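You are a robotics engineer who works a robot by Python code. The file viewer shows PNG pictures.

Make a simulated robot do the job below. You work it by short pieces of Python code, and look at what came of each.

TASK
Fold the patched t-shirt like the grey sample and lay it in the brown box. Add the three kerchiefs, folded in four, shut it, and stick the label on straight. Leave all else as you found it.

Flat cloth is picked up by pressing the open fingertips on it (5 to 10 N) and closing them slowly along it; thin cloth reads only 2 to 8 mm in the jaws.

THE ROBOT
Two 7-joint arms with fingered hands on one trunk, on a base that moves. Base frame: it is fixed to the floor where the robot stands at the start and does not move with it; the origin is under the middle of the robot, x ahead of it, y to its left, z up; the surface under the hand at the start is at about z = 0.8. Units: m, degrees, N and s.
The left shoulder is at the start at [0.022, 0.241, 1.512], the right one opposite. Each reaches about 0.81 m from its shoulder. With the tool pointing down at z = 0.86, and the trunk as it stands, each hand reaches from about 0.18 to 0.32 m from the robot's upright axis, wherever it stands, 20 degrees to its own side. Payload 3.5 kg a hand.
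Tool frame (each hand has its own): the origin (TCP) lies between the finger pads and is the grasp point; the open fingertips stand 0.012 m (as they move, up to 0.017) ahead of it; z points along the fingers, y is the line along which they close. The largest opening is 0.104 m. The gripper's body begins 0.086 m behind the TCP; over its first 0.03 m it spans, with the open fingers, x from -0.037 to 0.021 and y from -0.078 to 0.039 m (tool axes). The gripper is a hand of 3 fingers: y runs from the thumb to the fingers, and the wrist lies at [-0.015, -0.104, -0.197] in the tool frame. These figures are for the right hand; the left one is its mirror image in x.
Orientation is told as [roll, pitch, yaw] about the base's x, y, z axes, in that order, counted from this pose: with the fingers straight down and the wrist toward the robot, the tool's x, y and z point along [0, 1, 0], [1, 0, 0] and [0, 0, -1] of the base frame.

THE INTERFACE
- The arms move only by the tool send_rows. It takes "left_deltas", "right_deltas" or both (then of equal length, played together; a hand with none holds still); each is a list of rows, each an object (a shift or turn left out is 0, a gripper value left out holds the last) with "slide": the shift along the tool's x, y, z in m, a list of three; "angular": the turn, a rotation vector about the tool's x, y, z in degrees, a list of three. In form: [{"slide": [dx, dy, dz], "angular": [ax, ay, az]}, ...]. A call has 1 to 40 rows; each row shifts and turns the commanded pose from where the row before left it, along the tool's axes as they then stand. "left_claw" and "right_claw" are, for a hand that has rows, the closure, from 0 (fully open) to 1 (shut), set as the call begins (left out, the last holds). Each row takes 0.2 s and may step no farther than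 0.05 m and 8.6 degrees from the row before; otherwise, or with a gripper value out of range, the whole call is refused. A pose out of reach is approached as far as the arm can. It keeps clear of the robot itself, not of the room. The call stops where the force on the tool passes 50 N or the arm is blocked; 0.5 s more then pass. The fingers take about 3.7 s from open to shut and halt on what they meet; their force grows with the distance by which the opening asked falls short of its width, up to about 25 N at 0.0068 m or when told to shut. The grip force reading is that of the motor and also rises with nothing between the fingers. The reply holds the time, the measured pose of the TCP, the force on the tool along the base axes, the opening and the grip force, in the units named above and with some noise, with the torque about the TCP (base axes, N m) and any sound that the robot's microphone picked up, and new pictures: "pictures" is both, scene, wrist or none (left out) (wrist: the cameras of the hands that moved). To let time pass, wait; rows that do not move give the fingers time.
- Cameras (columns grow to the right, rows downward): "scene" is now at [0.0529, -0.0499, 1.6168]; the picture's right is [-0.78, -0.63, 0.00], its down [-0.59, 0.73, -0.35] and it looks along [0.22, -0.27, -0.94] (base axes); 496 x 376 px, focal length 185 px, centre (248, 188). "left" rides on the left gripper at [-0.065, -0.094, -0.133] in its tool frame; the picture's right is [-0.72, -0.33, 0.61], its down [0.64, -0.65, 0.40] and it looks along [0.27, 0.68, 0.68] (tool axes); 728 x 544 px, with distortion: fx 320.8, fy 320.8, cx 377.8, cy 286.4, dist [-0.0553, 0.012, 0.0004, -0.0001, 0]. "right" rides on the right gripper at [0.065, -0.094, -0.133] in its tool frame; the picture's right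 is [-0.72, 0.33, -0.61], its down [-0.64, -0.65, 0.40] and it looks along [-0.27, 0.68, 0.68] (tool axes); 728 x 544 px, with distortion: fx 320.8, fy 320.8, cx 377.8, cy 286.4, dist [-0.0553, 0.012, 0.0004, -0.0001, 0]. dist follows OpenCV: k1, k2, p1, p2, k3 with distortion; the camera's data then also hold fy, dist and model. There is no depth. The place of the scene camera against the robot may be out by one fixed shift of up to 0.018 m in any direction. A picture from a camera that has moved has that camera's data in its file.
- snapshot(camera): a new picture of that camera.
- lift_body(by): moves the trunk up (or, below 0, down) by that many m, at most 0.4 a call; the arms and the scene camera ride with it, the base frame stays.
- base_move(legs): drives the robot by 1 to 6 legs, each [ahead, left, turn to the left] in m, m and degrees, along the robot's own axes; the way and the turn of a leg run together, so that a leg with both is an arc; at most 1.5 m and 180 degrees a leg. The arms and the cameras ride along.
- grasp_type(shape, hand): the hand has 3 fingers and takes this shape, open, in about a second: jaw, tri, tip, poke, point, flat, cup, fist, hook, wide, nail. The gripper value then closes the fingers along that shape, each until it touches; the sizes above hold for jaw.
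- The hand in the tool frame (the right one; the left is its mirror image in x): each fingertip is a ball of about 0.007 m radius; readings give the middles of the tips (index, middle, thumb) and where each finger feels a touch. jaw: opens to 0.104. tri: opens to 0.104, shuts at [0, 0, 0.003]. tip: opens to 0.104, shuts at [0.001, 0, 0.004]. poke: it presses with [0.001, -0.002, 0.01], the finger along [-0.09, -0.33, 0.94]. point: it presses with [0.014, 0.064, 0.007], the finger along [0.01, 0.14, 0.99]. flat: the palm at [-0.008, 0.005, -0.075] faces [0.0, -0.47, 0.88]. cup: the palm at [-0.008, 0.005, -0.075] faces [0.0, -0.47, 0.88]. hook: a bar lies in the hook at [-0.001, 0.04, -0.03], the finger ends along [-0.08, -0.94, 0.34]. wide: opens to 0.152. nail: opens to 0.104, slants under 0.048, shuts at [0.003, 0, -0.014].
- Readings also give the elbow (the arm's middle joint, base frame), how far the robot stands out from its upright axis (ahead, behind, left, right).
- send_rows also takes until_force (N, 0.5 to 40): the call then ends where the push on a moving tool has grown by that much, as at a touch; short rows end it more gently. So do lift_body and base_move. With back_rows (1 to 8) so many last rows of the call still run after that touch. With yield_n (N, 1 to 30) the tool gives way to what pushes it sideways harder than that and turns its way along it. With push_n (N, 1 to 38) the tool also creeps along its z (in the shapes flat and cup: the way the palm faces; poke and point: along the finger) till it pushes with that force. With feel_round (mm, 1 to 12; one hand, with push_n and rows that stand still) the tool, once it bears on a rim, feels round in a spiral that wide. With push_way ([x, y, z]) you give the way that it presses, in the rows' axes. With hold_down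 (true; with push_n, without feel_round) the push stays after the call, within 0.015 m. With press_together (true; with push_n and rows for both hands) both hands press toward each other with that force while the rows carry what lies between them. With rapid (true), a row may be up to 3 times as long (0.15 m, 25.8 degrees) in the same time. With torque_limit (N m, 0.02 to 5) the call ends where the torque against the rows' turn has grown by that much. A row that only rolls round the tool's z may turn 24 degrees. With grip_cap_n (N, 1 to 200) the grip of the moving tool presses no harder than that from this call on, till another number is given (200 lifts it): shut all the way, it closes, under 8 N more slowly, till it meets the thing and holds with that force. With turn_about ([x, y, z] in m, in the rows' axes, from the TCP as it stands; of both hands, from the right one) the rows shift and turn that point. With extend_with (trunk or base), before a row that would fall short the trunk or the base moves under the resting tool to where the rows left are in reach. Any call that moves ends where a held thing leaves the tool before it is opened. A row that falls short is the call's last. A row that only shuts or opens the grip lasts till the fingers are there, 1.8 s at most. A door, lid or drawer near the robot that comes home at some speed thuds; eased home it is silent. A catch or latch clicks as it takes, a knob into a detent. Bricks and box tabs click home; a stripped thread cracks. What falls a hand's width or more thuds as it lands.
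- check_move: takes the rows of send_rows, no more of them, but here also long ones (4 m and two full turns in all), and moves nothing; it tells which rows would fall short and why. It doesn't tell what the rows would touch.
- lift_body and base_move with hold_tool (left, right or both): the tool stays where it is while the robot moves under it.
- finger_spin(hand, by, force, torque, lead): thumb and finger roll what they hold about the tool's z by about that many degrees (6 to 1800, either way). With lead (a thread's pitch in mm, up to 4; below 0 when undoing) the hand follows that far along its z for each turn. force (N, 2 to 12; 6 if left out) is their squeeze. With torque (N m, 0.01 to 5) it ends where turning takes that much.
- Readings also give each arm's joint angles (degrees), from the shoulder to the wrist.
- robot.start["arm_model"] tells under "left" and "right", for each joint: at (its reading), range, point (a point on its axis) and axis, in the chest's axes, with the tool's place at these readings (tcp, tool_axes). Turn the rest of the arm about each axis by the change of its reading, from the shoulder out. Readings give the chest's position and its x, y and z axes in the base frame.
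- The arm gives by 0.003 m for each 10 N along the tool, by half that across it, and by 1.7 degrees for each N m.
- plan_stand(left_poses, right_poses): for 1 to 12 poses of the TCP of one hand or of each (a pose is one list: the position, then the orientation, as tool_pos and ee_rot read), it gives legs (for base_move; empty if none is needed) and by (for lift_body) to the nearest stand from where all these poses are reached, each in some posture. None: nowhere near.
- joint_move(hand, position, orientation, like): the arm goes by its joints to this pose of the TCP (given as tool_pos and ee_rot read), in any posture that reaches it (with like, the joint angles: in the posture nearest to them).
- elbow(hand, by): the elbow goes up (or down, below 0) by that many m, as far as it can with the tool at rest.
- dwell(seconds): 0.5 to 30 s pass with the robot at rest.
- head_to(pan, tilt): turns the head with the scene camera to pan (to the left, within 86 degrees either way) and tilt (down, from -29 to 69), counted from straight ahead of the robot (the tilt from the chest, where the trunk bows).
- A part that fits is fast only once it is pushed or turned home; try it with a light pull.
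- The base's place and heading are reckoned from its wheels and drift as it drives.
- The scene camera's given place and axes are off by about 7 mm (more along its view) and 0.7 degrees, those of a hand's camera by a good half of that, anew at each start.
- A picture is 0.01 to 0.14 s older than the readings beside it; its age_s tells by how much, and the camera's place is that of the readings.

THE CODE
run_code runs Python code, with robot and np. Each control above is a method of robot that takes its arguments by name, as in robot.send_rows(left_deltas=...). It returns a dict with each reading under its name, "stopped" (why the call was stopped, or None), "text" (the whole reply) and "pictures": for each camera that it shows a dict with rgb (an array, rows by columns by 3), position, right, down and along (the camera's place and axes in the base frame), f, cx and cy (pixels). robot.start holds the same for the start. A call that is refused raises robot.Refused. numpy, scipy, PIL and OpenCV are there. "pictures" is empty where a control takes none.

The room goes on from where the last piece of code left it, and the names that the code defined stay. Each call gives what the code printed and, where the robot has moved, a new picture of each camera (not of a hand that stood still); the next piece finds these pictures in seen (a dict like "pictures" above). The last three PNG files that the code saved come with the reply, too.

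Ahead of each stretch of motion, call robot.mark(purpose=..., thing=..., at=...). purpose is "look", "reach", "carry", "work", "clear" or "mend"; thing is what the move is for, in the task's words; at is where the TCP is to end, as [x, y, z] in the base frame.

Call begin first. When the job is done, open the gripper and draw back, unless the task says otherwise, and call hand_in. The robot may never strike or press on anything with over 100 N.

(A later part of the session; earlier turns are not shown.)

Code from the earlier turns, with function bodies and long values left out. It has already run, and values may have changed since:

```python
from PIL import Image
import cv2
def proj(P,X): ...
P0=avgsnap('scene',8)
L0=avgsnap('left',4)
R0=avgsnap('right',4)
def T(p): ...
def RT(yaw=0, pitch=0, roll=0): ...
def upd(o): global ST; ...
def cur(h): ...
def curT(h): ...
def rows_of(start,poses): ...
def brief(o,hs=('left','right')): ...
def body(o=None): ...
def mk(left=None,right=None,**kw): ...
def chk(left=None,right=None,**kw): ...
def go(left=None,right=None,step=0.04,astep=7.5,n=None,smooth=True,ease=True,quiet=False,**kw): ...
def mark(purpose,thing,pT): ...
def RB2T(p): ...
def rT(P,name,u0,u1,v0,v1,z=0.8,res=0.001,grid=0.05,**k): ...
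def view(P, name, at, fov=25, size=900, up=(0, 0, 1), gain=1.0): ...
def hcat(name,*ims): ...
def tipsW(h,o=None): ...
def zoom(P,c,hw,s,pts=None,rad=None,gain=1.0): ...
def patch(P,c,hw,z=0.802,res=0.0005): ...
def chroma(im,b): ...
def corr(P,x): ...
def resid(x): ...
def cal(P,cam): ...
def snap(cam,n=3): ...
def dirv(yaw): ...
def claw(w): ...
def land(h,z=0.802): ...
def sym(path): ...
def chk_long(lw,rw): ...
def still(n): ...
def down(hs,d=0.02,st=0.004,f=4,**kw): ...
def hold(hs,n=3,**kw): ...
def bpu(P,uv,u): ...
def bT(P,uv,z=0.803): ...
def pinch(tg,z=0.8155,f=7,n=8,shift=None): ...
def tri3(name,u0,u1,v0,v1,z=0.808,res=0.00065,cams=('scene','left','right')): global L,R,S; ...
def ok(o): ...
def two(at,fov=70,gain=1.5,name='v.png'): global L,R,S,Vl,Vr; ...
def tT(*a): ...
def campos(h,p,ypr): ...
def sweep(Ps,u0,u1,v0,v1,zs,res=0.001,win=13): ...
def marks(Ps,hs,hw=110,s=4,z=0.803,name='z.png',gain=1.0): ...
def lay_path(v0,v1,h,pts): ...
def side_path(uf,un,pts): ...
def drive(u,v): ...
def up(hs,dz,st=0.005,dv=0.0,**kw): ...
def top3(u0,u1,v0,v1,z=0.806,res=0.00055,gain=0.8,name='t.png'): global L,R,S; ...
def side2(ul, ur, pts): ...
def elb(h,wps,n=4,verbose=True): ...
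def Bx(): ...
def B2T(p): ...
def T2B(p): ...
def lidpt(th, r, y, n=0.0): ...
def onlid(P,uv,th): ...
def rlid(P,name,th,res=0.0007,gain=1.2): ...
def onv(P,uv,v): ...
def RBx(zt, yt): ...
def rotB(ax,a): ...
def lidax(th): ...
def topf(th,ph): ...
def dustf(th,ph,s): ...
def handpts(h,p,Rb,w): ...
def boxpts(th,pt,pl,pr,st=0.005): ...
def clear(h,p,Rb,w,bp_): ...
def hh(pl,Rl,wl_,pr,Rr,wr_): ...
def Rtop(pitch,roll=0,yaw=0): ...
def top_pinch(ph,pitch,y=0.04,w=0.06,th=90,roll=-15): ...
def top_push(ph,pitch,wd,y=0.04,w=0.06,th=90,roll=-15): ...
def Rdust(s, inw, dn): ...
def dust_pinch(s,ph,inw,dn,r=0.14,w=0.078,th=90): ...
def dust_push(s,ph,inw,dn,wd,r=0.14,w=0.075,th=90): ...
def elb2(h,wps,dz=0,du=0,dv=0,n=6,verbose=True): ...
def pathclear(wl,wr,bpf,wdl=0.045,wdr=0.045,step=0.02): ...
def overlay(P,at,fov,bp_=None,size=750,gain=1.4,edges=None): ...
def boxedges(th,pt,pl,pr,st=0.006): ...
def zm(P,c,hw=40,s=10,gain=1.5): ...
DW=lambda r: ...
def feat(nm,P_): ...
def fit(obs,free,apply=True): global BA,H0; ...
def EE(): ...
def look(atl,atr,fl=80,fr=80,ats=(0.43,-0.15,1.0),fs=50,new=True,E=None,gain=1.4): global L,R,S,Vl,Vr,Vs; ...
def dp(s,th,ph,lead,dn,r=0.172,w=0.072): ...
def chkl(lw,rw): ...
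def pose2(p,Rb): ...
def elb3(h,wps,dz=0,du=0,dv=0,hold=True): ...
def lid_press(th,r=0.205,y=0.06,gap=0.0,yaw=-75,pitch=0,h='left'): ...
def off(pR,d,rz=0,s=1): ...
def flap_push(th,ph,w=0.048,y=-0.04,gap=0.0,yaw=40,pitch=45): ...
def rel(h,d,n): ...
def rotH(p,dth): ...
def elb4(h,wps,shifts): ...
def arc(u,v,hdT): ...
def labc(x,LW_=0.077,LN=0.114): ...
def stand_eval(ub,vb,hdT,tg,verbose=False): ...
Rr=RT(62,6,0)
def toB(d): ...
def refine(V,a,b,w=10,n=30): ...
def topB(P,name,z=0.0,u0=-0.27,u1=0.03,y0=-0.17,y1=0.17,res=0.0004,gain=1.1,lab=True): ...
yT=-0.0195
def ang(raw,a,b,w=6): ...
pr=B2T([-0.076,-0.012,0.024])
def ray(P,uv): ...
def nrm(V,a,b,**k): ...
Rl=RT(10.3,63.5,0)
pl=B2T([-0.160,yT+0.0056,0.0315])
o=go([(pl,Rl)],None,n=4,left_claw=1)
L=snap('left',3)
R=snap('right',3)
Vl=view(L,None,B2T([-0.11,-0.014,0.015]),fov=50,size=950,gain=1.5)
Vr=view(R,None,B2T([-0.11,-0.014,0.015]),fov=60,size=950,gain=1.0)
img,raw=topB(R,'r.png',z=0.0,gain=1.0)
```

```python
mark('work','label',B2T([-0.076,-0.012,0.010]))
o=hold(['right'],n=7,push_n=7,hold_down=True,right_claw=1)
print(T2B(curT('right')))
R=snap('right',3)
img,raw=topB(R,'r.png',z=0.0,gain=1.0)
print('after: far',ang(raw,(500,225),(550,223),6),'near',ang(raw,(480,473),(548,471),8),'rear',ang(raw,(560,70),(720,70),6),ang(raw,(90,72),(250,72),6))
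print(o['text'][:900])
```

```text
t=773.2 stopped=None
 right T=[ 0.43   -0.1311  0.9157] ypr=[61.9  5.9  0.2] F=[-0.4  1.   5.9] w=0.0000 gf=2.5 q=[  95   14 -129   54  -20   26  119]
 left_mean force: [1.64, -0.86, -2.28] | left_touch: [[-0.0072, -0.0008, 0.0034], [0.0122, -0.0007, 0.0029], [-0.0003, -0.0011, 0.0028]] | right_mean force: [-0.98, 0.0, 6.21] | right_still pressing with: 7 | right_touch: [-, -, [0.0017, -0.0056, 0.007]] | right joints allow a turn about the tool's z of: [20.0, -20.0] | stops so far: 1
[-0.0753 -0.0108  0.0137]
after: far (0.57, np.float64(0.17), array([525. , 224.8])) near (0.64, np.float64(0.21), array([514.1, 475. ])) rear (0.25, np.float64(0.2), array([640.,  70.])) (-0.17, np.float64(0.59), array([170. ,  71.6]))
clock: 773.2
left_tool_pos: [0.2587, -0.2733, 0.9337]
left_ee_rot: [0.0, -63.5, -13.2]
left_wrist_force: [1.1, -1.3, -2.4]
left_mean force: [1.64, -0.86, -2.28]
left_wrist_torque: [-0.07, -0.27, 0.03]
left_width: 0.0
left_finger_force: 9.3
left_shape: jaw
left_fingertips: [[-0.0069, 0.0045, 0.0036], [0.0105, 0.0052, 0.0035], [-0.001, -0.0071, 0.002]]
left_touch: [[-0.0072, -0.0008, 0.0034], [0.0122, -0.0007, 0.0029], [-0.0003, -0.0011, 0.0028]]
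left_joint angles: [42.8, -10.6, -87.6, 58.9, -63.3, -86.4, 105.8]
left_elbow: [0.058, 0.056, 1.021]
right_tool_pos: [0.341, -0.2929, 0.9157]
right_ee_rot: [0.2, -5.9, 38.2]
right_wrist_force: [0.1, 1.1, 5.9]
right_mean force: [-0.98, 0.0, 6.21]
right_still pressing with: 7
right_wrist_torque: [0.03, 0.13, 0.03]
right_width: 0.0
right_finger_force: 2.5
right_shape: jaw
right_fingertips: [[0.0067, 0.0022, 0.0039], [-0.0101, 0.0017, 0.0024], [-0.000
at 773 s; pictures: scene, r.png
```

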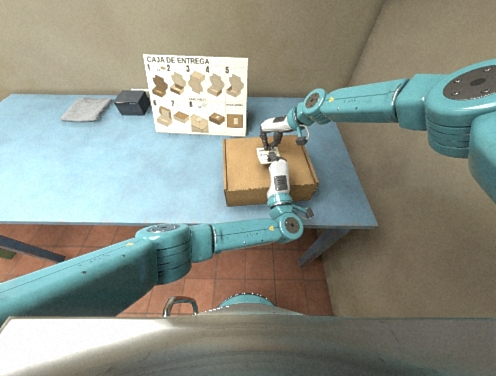

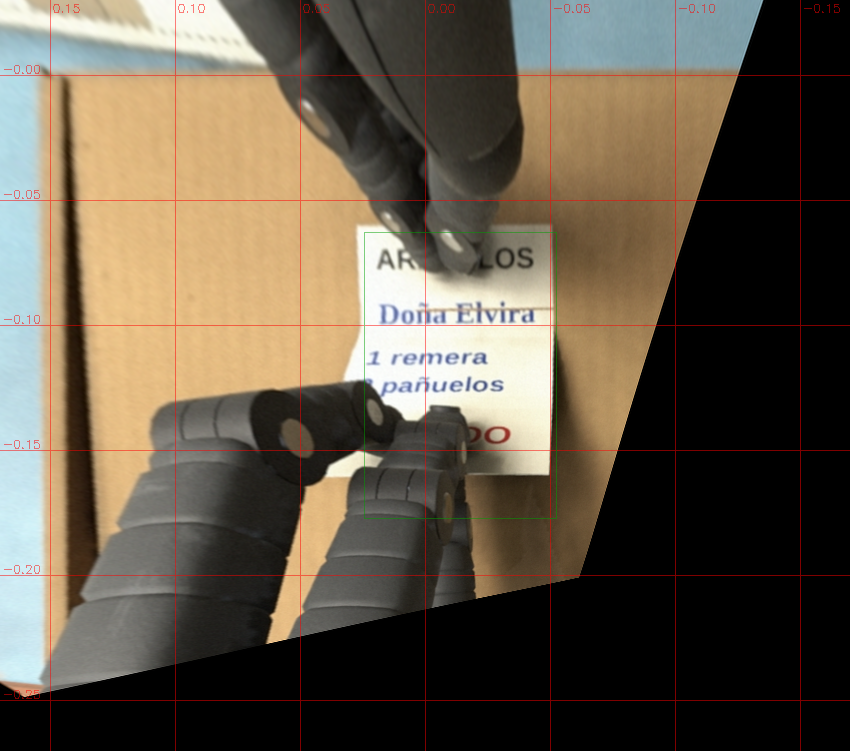

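```python
y0=yT+0.0056
pe=B2T([-0.205,y0,0.048])
mark('clear','label',pe)
o=go([(B2T([-0.1605,y0,0.036]),Rl)],None,n=4,left_claw=claw(0.018))
if not o['stopped']:
    o=go([(B2T([-0.185,y0,0.039]),Rl),(pe,RT(10.3,58,0))],None,n=6,left_claw=claw(0.018))
print(o.get('right_still pressing with'),o['right_wrist_force'])
L=snap('left',3);R=snap('right',3)
Vl=view(L,None,B2T([-0.13,-0.014,0.01]),fov=50,size=950,gain=1.5);Vr=view(R,None,B2T([-0.12,-0.014,0.01]),fov=60,size=950,gain=1.0)
Image.fromarray(np.hstack([Vl['rgb'],Vr['rgb']])).save('v.png')
img,raw=topB(R,'r.png',z=0.0,gain=1.0)
```

```text
t=774.5 stopped=None
 left T=[ 0.3468 -0.1458  0.9377] ypr=[10.1 63.6 -0.1] F=[ 3.5  0.1 -3.1] w=0.0221 gf=0.1 q=[ 43 -10 -88  61 -63 -86 105]
 left_touch: [-, -, [-0.0004, -0.0163, 0.0026]] | right_still pressing with: 7 | left joints allow a turn about the tool's z of: [200.0, -10.0] | stops so far: 1
t=776.7 stopped=None
 left T=[ 0.3013 -0.1517  0.9498] ypr=[10.6 58.  -0.3] F=[ 1.6  0.5 -2.4] w=0.0174 gf=0.1 q=[ 40  -7 -86  76 -61 -91  94]
 right_still pressing with: 7 | right_touch: [-, -, [0.0026, -0.0047, 0.0068]] | left joints allow a turn about the tool's z of: [210.0, -10.0] | stops so far: 1
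7 [-0.6, 1.1, 5.3]
at 777 s; pictures: scene, left, v.png, r.png
```

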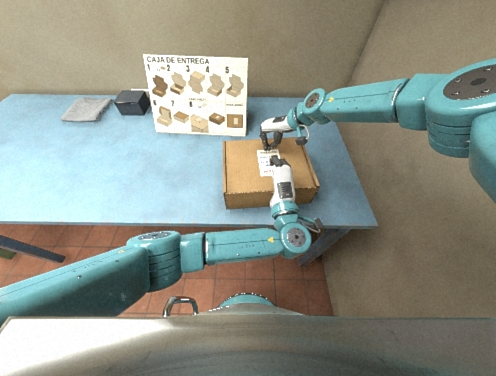

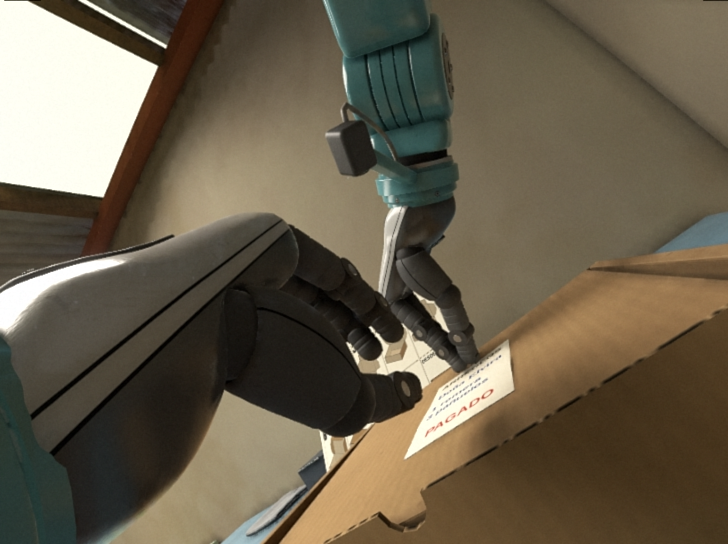

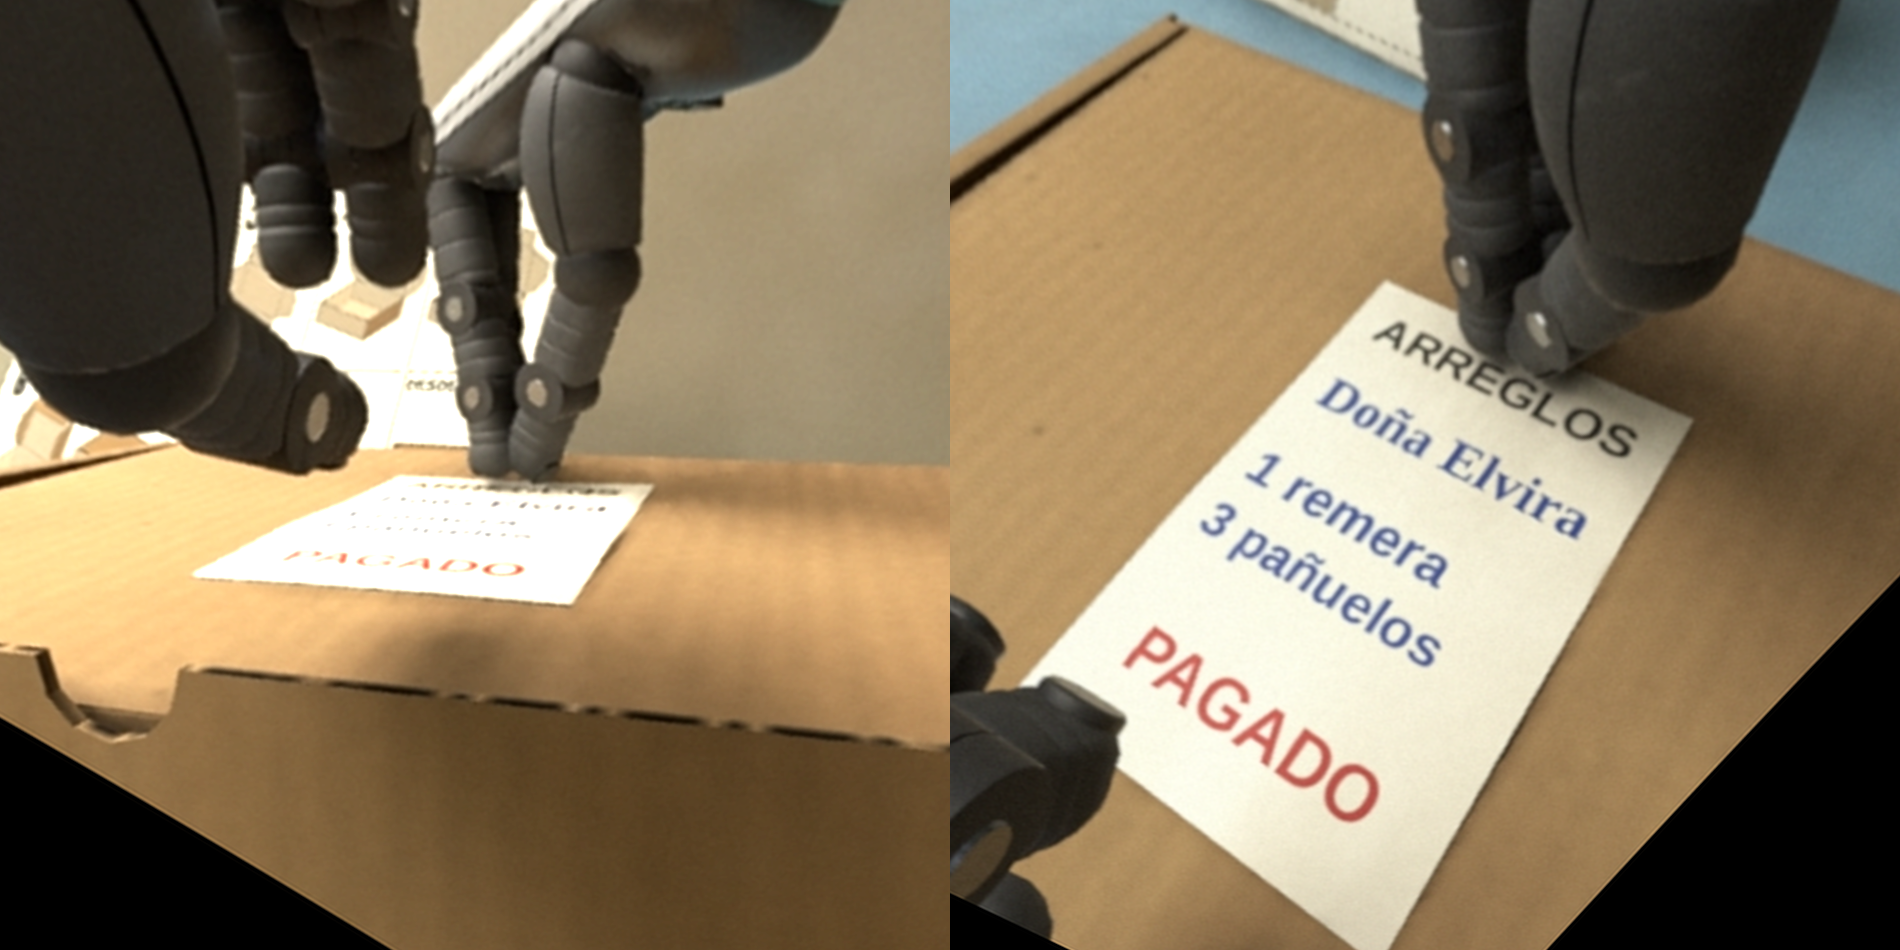

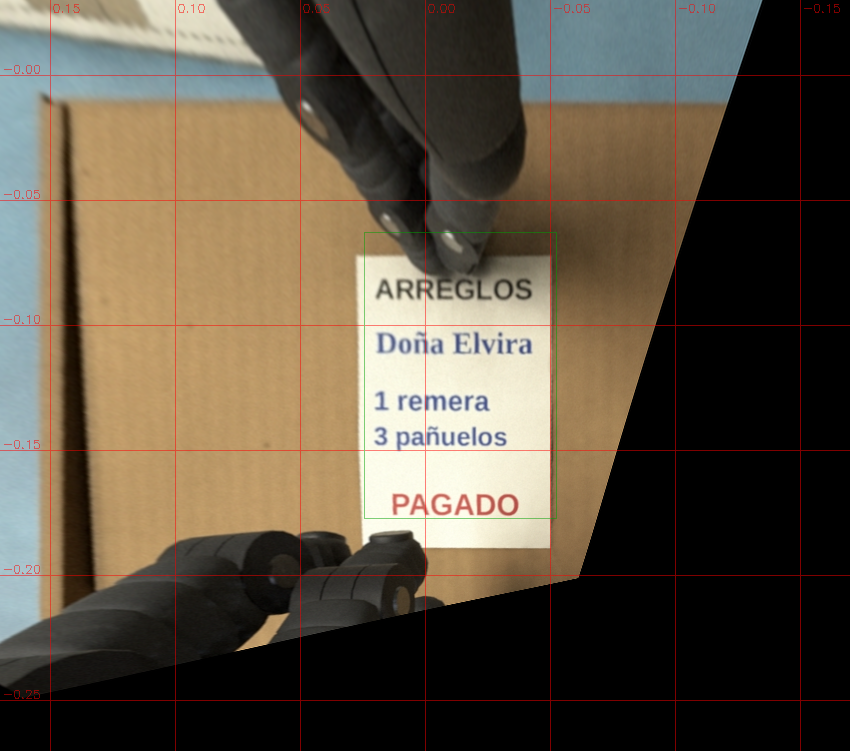

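```python
H0=B2T([-0.012,0,0])
print(T2B(curT('right')),T2B(curT('left')))
pr_=curT('right');Rr_=cur('right')[1]
path=[(-0.100,0.011),(-0.165,0.011),(-0.165,-0.034),(-0.105,-0.034)]
for yaw in (10,-10,-30,-50):
    for pit in (15,25,35):
        Rq=RT(yaw,pit,0)
        print(yaw,pit,[hh(B2T([u,y,0.012]),Rq,0,pr_,Rr_,0) for u,y in path])
```

```text
[-0.0637 -0.0105  0.0139] [-0.1936 -0.0132  0.0478]
10 15 [0.005, 0.028, -0.01, -0.022]
10 25 [0.012, 0.031, -0.004, -0.018]
10 35 [0.014, 0.036, 0.009, -0.011]
-10 15 [-0.001, 0.033, -0.006, -0.023]
-10 25 [0.006, 0.038, 0.002, -0.015]
-10 35 [0.015, 0.047, 0.014, -0.009]
-30 15 [-0.003, 0.035, -0.003, -0.019]
-30 25 [0.002, 0.044, 0.008, -0.012]
-30 35 [0.01, 0.056, 0.02, -0.007]
-50 15 [-0.004, 0.037, -0.0, -0.019]
-50 25 [0.002, 0.05, 0.012, -0.016]
-50 35 [0.006, 0.061, 0.026, -0.012]
at 777 s; pictures: none, as the robot has not moved
```

```python
Rh=RT(-15,30,0); ph=B2T([-0.165,0.100,0.016])
rub=[(-0.115,-0.0105),(-0.165,-0.009),(-0.165,0.018),(-0.115,0.018),(-0.066,0.018),(-0.066,-0.036),(-0.115,-0.036),(-0.165,-0.036)]
print([hh(ph,Rh,0,B2T([u,y,0.011]),Rr,0) for u,y in rub])
wl=[(B2T([-0.185,0.055,0.05]),RT(-3,43,0)),(B2T([-0.168,0.095,0.035]),Rh),(ph,Rh)]
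c=chk(wl); elb2('left',wl); elb2('right',[(B2T([u,y,0.011]),Rr) for u,y in rub])
if ok(c) and min(hh(ph,Rh,0,B2T([u,y,0.011]),Rr,0) for u,y in rub)>0.015:
    mark('reach','brown box',B2T([-0.165,0.10,0.006]))
    o=go(wl,None,left_claw=1,grip_cap_n=7)
    if not o['stopped']: o=down(['left'],d=0.018,st=0.003,f=4,left_claw=1)
    print(T2B(curT('left')),o.get('right_still pressing with'))
```

```text
[0.069, 0.05, 0.023, 0.047, 0.088, 0.12, 0.09, 0.076]
6 rows: every row is in reach
left fingertips at the last pose, as now bent (base frame): [[0.281, -0.173, 0.923], [0.292, -0.16, 0.923], [0.262, -0.15, 0.907]]
[ 0.3   -0.083  0.952] elbow [0.027 0.216 1.016] wrist [ 0.09  -0.057  1.025] q [ 42  16 -80 107 -39 -79  81] err 0.0
[ 0.312 -0.041  0.937] elbow [0.036 0.285 1.056] wrist [0.133 0.022 1.056] q [ 49  30 -77 113 -13 -64  73] err 0.0
[ 0.314 -0.036  0.918] elbow [0.03  0.287 1.052] wrist [0.135 0.028 1.037] q [ 47  30 -77 110 -15 -61  75] err 0.0
[ 0.379 -0.138  0.913] elbow [ 0.164 -0.403  1.265] wrist [ 0.334 -0.255  1.098] q [ 102   20 -135   75  -22   13  123] err 0.0002
[ 0.329 -0.144  0.913] elbow [ 0.157 -0.418  1.292] wrist [ 0.284 -0.261  1.098] q [ 108   23 -141   91  -22    3  125] err 0.0002
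[ 0.325 -0.117  0.913] elbow [ 0.163 -0.394  1.295] wrist [ 0.28  -0.234  1.098] q [ 108   18 -142   91  -20    0  127] err 0.0
[ 0.375 -0.11   0.913] elbow [ 0.168 -0.38   1.269] wrist [ 0.329 -0.227  1.098] q [ 103   16 -137   75  -21   11  126] err 0.0003
[ 0.423 -0.103  0.913] elbow [ 0.172 -0.351  1.234] wrist [ 0.378 -0.22   1.098] q [  96   11 -131   54  -20   24  122] err 0.0
[ 0.431 -0.157  0.913] elbow [ 0.167 -0.387  1.231] wrist [ 0.386 -0.274  1.098] q [  95   18 -128   55  -21   27  116] err 0.0001
[ 0.382 -0.163  0.913] elbow [ 0.159 -0.421  1.262] wrist [ 0.337 -0.28   1.098] q [ 102   24 -134   75  -22   15  120] err 0.0002
[ 0.333 -0.17   0.913] elbow [ 0.15  -0.441  1.287] wrist [ 0.288 -0.287  1.098] q [ 107   28 -140   91  -23    5  122] err 0.0001
t=778.4 stopped=None
 left T=[ 0.3134 -0.0357  0.9185] ypr=[-15.1  29.9   0.4] F=[ 0.6  0.1 -0.4] w=0.0000 gf=3.2 q=[ 47  30 -77 110 -15 -61  74]
 right_still pressing with: 7 | right_touch: [-, [-0.0098, -0.0022, 0.0069], -] | left joints allow a turn about the tool's z of: [340.0, -110.0] | stops so far: 1
t=779.8 stopped=stopped in row 4 (left hand): the force on the tool changed by as much as was asked; the commanded pose now lies on the row's line, as far along as the tool got
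 left T=[ 0.3126 -0.0366  0.9142] ypr=[-15.1  30.    0.4] F=[ 0.2  0.6 -1.6] w=0.0000 gf=7.5 q=[ 48  30 -78 110 -16 -61  76]
 right_still pressing with: 7 | right_touch: [-, -, [0.0016, -0.0054, 0.0076]] | left joints allow a turn about the tool's z of: [330.0, -100.0] | stops so far: 1 | stopped in row 4 (left hand): the force on the tool changed by as much as was asked; the commanded pose now lies on the row's line, as far along as the tool got
[-0.1663  0.0991  0.0122] 7
at 780 s; pictures: scene, left
```

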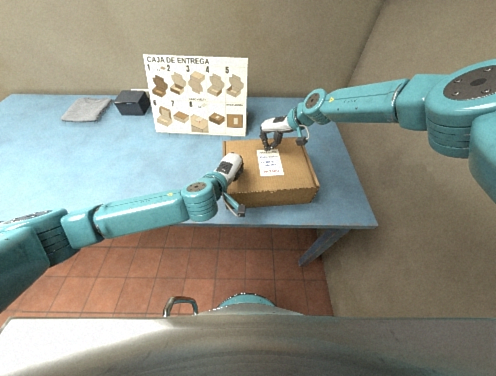

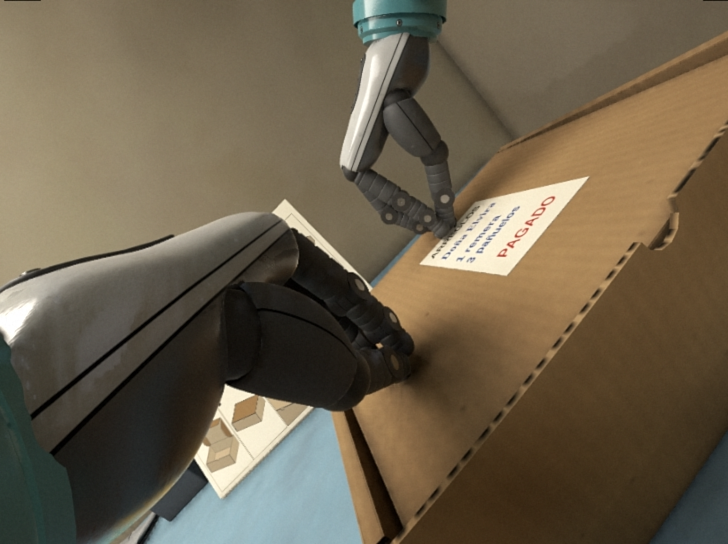

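```python
dn=lambda h:[float(x) for x in cur(h)[1].T@np.array([0,0,-1.])]
mark('work','brown box',curT('left'))
o=hold(['left'],n=6,push_n=9,push_way=dn('left'),hold_down=True,left_claw=1)
print(T2B(curT('left')))
def relpath(h,pts,sp=0.012):
    rows=[];p=np.array(pts[0],float)
    for q in pts[1:]:
        d=np.array(q,float)-p; n=max(1,int(round(np.linalg.norm(d)/sp))); rows+=rel(h,[d[0],d[1],0.033*d[0]],n); p=np.array(q,float)
    return rows
if not o['stopped']:
    p0=T2B(curT('right'))[:2]
    mark('work','label',B2T([-0.165,-0.009,0.010]))
    o=upd(robot.send_rows(right_deltas=relpath('right',[p0,(-0.165,-0.009)],0.009),push_n=4.5,push_way=dn('right'),right_claw=1)); brief(o,['right','left'])
    print(T2B(curT('right')),T2B(curT('left')))
L=snap('left',3);R=snap('right',3);S=snap('scene',3)
a,_=topB(R,None,z=0.0,gain=1.0);b,_=topB(L,None,z=0.0,gain=1.2)
Image.fromarray(np.hstack([b,a])).save('v.png')
```

```text
t=781.5 stopped=None
 left T=[ 0.3118 -0.0369  0.9097] ypr=[-15.   30.2   0.2] F=[-1.6  1.2  6.4] w=0.0000 gf=6.5 q=[ 47  30 -78 109 -17 -60  76]
 left_mean force: [-0.97, 2.23, 6.25] | left_still pressing with: 9 | left_touch: [-, -, [-0.001, -0.0016, 0.007]] | right_mean force: [-0.99, 0.03, 6.49] | right_still pressing with: 7 | right_touch: [-, -, [0.0004, -0.0053, 0.0065]] | left joints allow a turn about the tool's z of: [330.0, -100.0] | stops so far: 1
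[-0.1671  0.099   0.0077]
t=784.1 stopped=None
 right T=[ 0.3343 -0.1451  0.9155] ypr=[61.7  6.4 -0.5] F=[ 9.2 -1.5  4.9] w=0.0000 gf=7.3 q=[ 108   23 -141   91  -21    2  124]
 left T=[ 0.312  -0.0371  0.9104] ypr=[-15.1  30.4   0.2] F=[-4.3  2.6 10.7] w=0.0000 gf=7.3 q=[ 47  30 -78 110 -17 -60  76]
 left_still pressing with: 9 | left_touch: [-, -, [-0.0013, 0.0012, 0.0064]] | right_touch: [-, [-0.008, 0.0029, 0.0106], -] | right joints allow a turn about the tool's z of: [10.0, -90.0] | stops so far: 1
[-0.1599 -0.0112  0.0135] [-0.167   0.0988  0.0084]
at 785 s; pictures: scene, right, left, v.png
```

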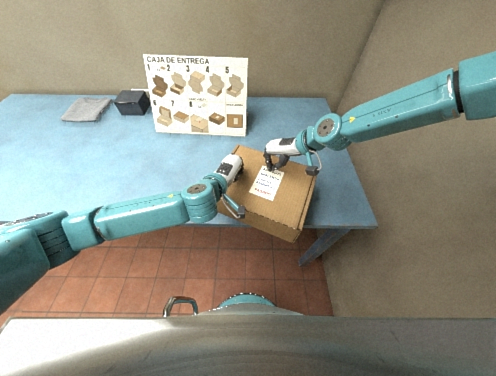

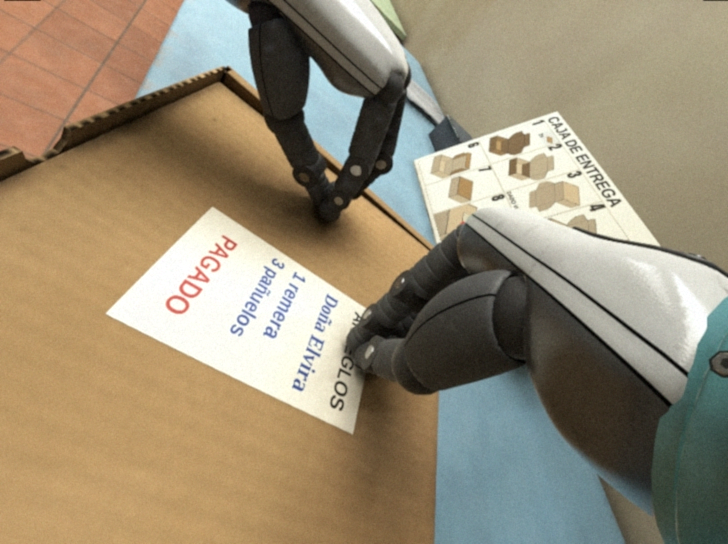

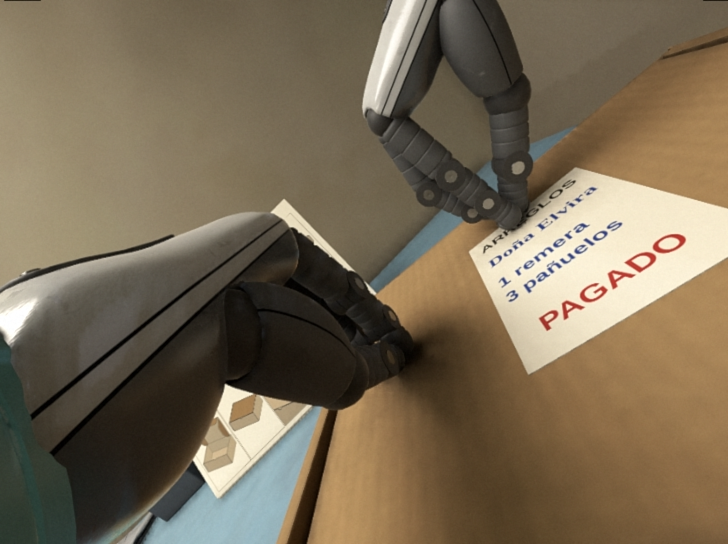

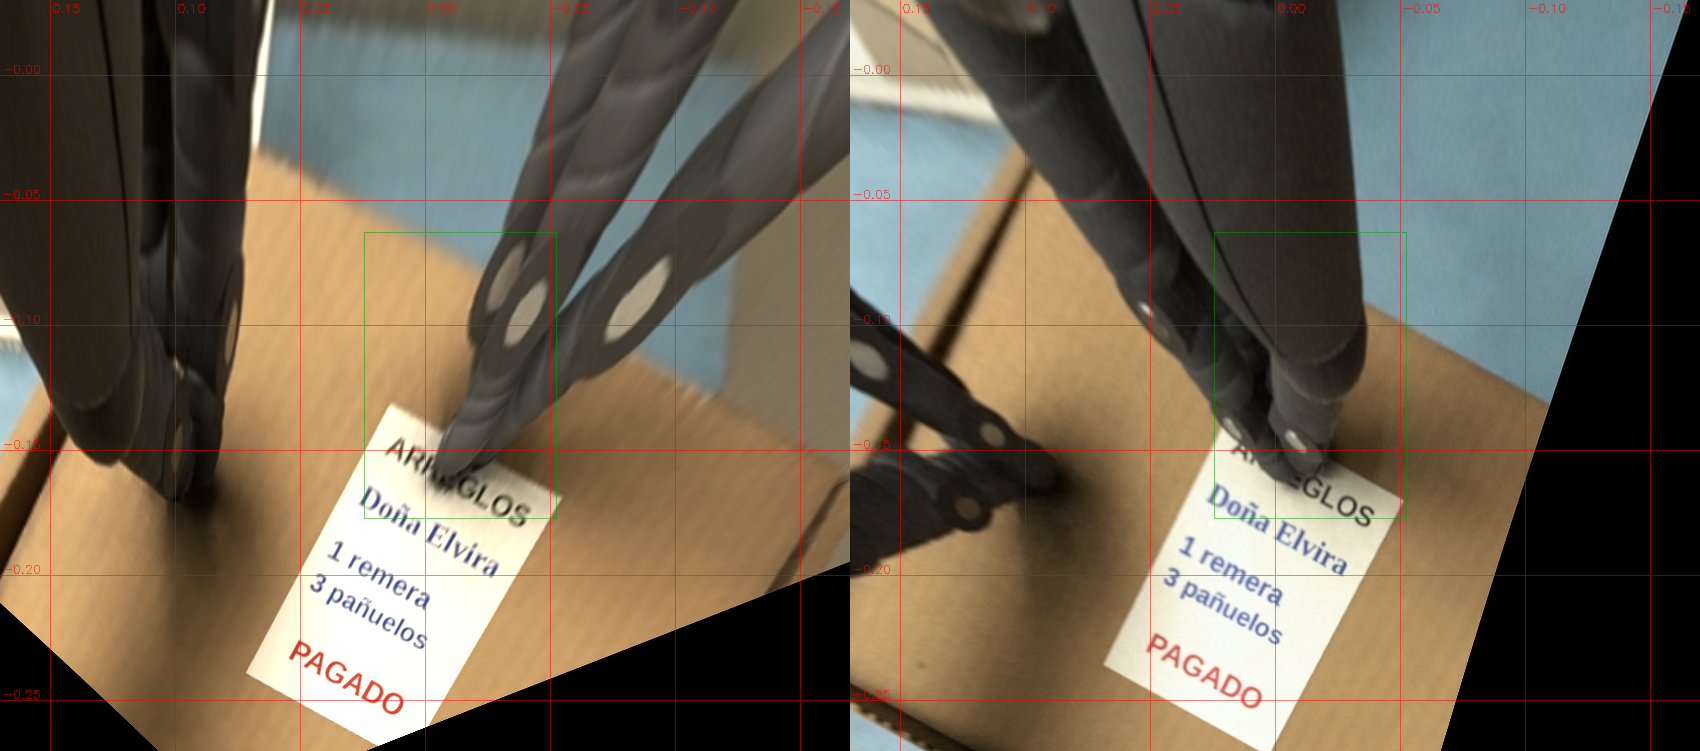

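```python
S0=robot.start['pictures']['scene']
try: S0c=cal(dict(S0),'scene')
except Exception as e: print('cal',e); S0c=S0
rT(S0c,'a.png',0.15,0.85,-0.55,0.45,z=0.80,res=0.001,gain=1.1)
rT(S,'b.png',0.15,0.85,-0.55,0.45,z=0.80,res=0.001,gain=1.1)
a=np.array(Image.open('a.png'));b=np.array(Image.open('b.png'));Image.fromarray(np.hstack([a,b])).save('z80.png')
rT(S0c,'a.png',0.15,0.85,-0.55,0.45,z=0.903,res=0.001,gain=1.1)
rT(S,'b.png',0.15,0.85,-0.55,0.45,z=0.903,res=0.001,gain=1.1)
a=np.array(Image.open('a.png'));b=np.array(Image.open('b.png'));Image.fromarray(np.hstack([a,b])).save('z90.png')
import os; os.remove('a.png'); os.remove('b.png')
Image.fromarray(S0['rgb']).resize((992,752),Image.LANCZOS).save('s0.png')
```

```text
at 785 s; pictures: z80.png, z90.png, s0.png
```

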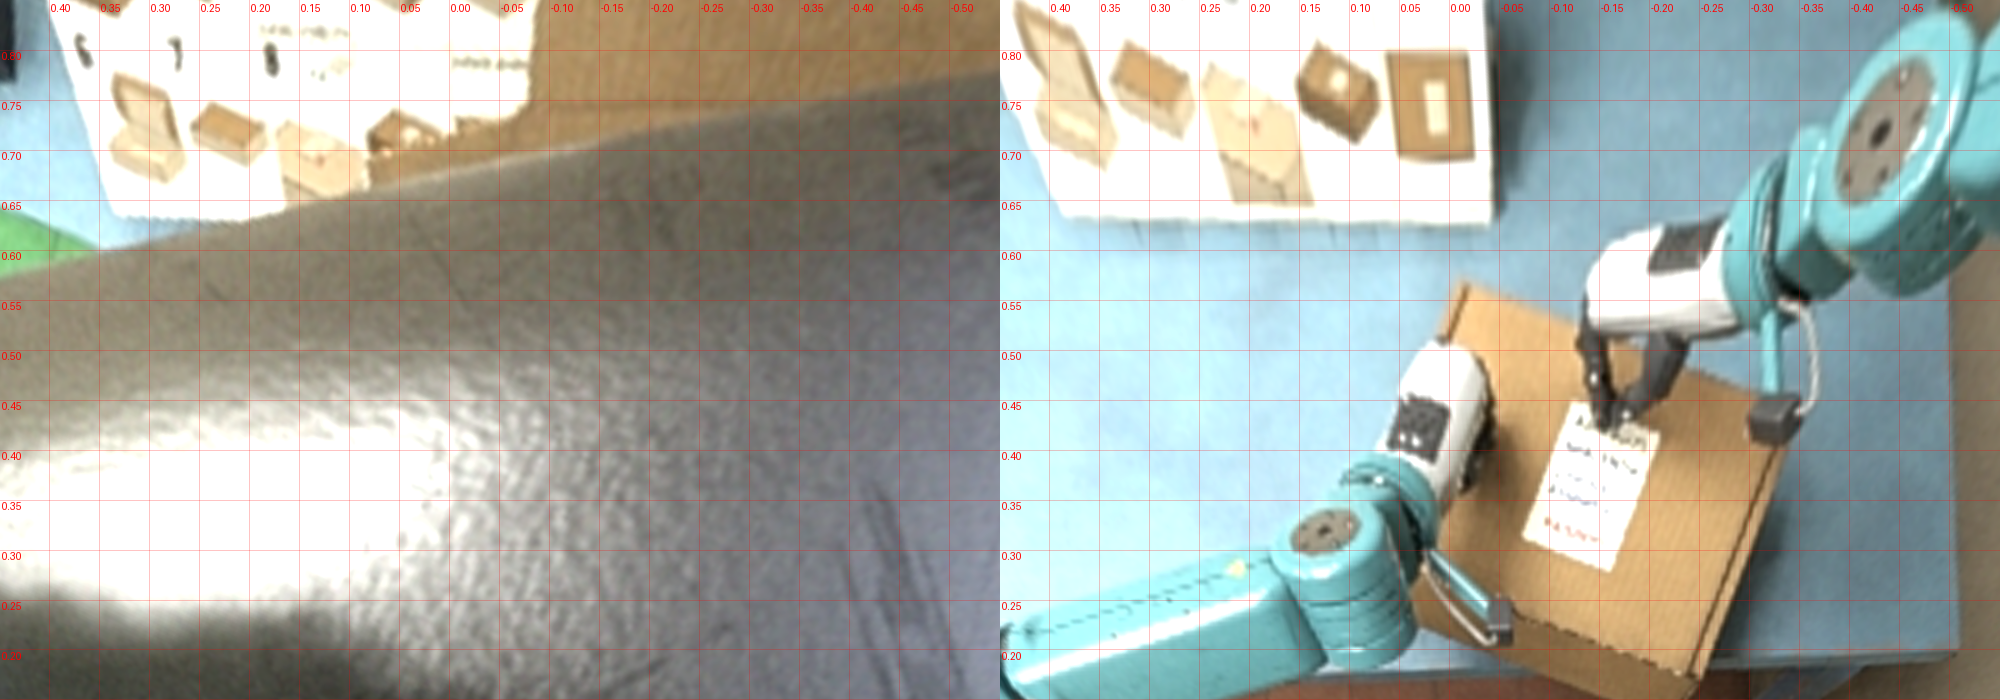

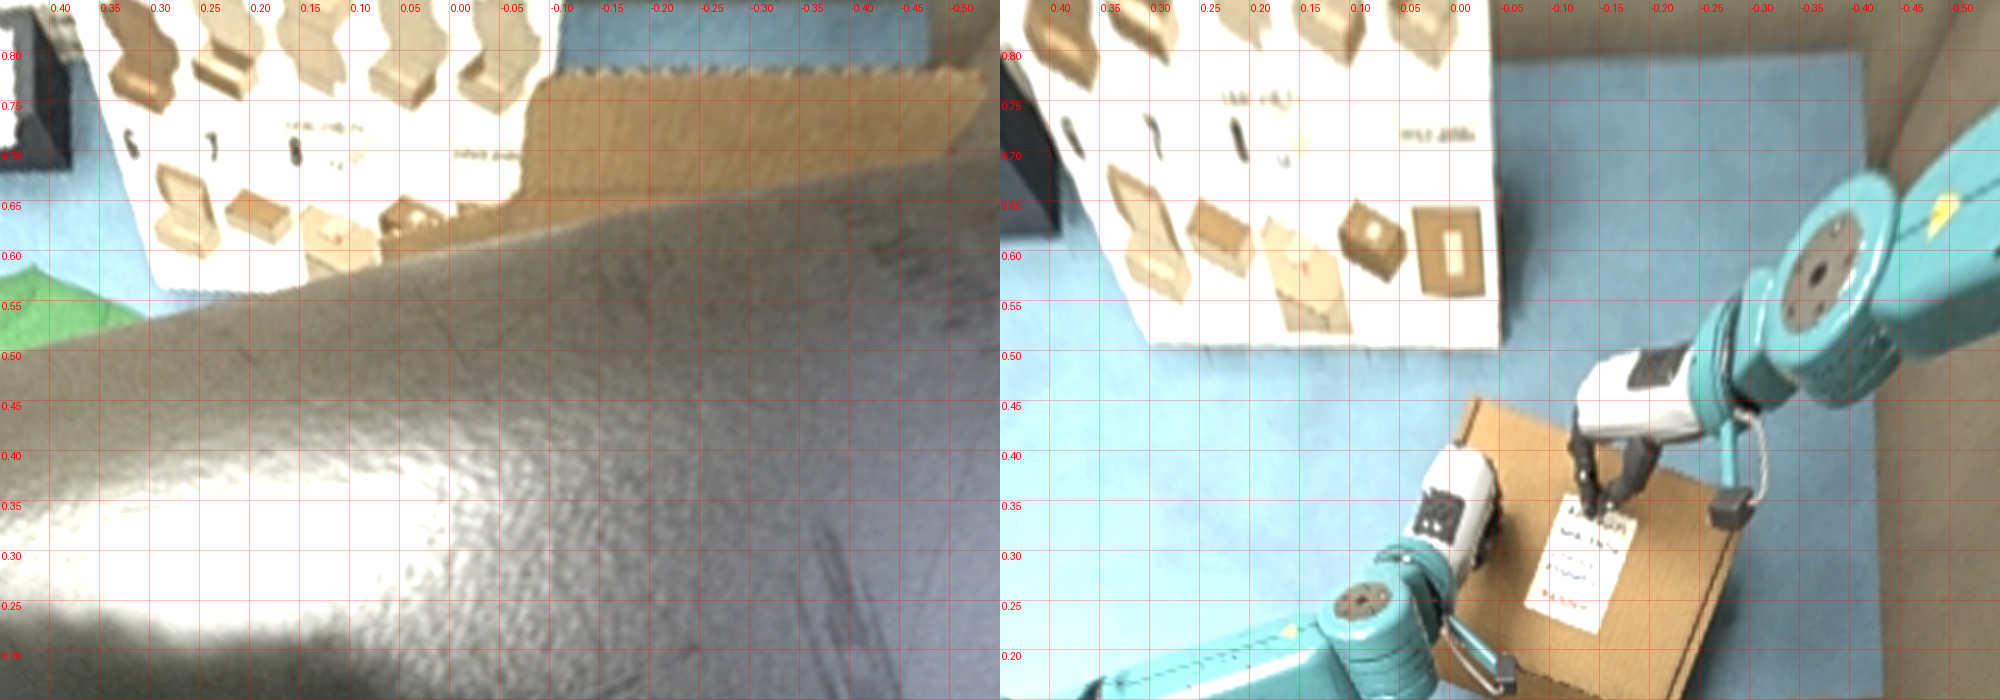

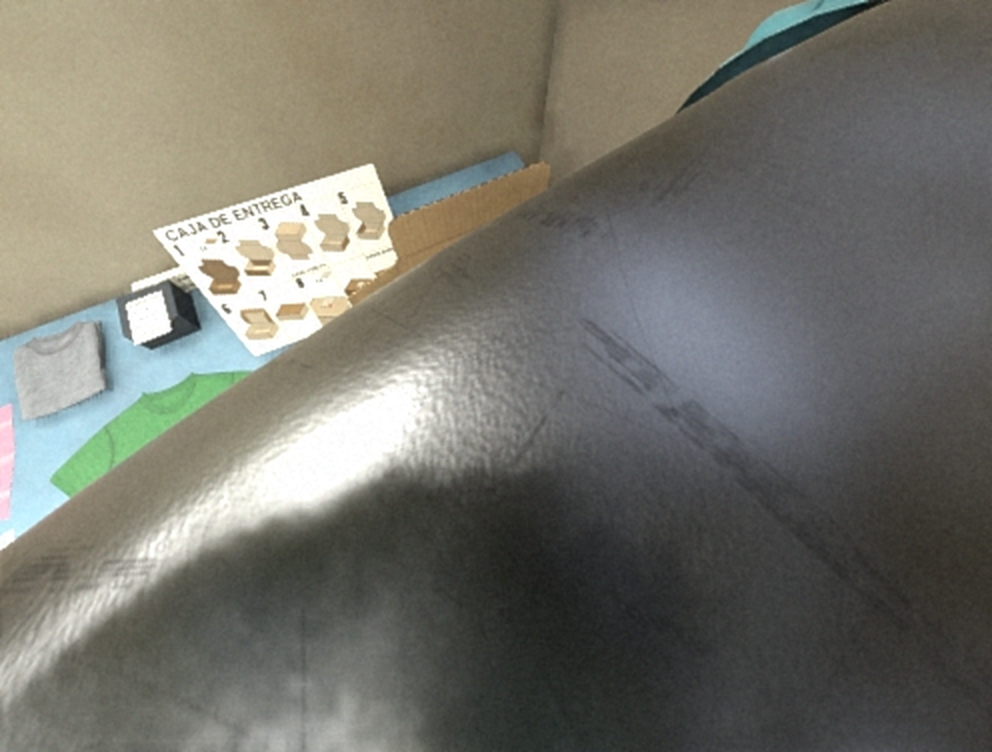

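```python
import glob,time
for k,v in list(globals().items()):
    if isinstance(v,dict) and 'rgb' in v and 'position' in v and v['rgb'].shape[:2] in [(376,496),(544,728)]:
        print(k,v['rgb'].shape[:2],np.round(T(v['position']),3),np.round(T(v['along']),2))
print(os.getcwd()); fs=sorted(glob.glob('/workdir/runs/start0/*')+glob.glob('*'),key=os.path.getmtime); print(len(fs)); print([os.path.basename(f) for f in fs[:80]])
```

```text
P0 (376, 496) [0.097 0.043 1.644] [ 0.59  0.26 -0.77]
L0 (544, 728) [ 0.214 -0.025  1.154] [ 0.52  0.52 -0.68]
R0 (544, 728) [ 0.262 -0.224  1.077] [ 0.73  0.03 -0.68]
P1 (376, 496) [0.059 0.101 1.665] [ 0.35  0.71 -0.62]
R (544, 728) [ 0.224 -0.21   1.037] [ 0.61  0.53 -0.59]
L1 (544, 728) [0.221 0.638 1.252] [ 0.68  0.27 -0.68]
R1 (544, 728) [0.199 0.41  1.252] [ 0.68 -0.27 -0.68]
P2 (376, 496) [0.094 0.524 1.636] [ 0.57 -0.   -0.82]
L2 (544, 728) [0.221 0.638 1.073] [ 0.68  0.27 -0.68]
R2 (544, 728) [0.199 0.41  1.073] [ 0.68 -0.27 -0.68]
P3 (376, 496) [0.114 0.524 1.455] [ 0.57 -0.   -0.82]
P (544, 728) [ 0.271 -0.34   1.157] [ 0.76  0.53 -0.37]
cL1 (544, 728) [0.227 0.639 1.252] [ 0.68  0.27 -0.68]
cR1 (544, 728) [0.198 0.41  1.253] [ 0.68 -0.28 -0.67]
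cL2 (544, 728) [0.227 0.639 1.072] [ 0.68  0.27 -0.68]
cR2 (544, 728) [0.198 0.41  1.074] [ 0.68 -0.28 -0.67]
cP3 (376, 496) [0.1   0.529 1.454] [ 0.57 -0.01 -0.82]
L (544, 728) [ 0.158 -0.063  0.98 ] [ 0.97  0.02 -0.24]
L4 (544, 728) [0.448 0.625 1.062] [ 0.78  0.28 -0.56]
R4 (544, 728) [0.436 0.406 1.059] [ 0.79 -0.28 -0.54]
S (376, 496) [-0.069 -0.083  1.375] [ 0.57  0.02 -0.82]
L5 (544, 728) [0.332 0.638 0.958] [ 0.47 -0.57 -0.68]
Pk (544, 728) [0.332 0.638 0.958] [ 0.47 -0.57 -0.68]
S0 (376, 496) [ 0.068 -0.024  1.617] [ 0.31 -0.16 -0.94]
S0c (376, 496) [ 0.058 -0.014  1.62 ] [ 0.31 -0.17 -0.94]
/workdir/runs/start0
38
['now.json', 'now.json', 'printed.txt', 'printed.txt', 'c.png', 'c.png', 'l.png', 'l.png', 'u.png', 'u.png', 'v2.png', 'v2.png', 'w.png', 'w.png', 'z.png', 'z.png', 'z1.png', 'z1.png', 't2.png', 't2.png', 't.png', 't.png', 'v3.png', 'v3.png', 's.png', 's.png', 'r.png', 'r.png', 'v.png', 'v.png', 'pics', 'pics', 'z80.png', 'z80.png', 'z90.png', 'z90.png', 's0.png', 's0.png']
at 785 s; pictures: none, as the robot has not moved
```

```python
ims=[]
for Pq,c in [(R0,'right'),(L0,'left'),(P0,'scene')]:
    rT(cal(Pq,c),'a.png',0.15,0.75,-0.45,0.2,z=0.903,res=0.001,gain=1.1); ims.append(np.array(Image.open('a.png')))
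os.remove('a.png')
Image.fromarray(np.hstack(ims)).save('z90.png')
Image.fromarray(np.hstack([R0['rgb'],L0['rgb']])).save('s0.png')
```

```text
at 785 s; pictures: z90.png, s0.png
```

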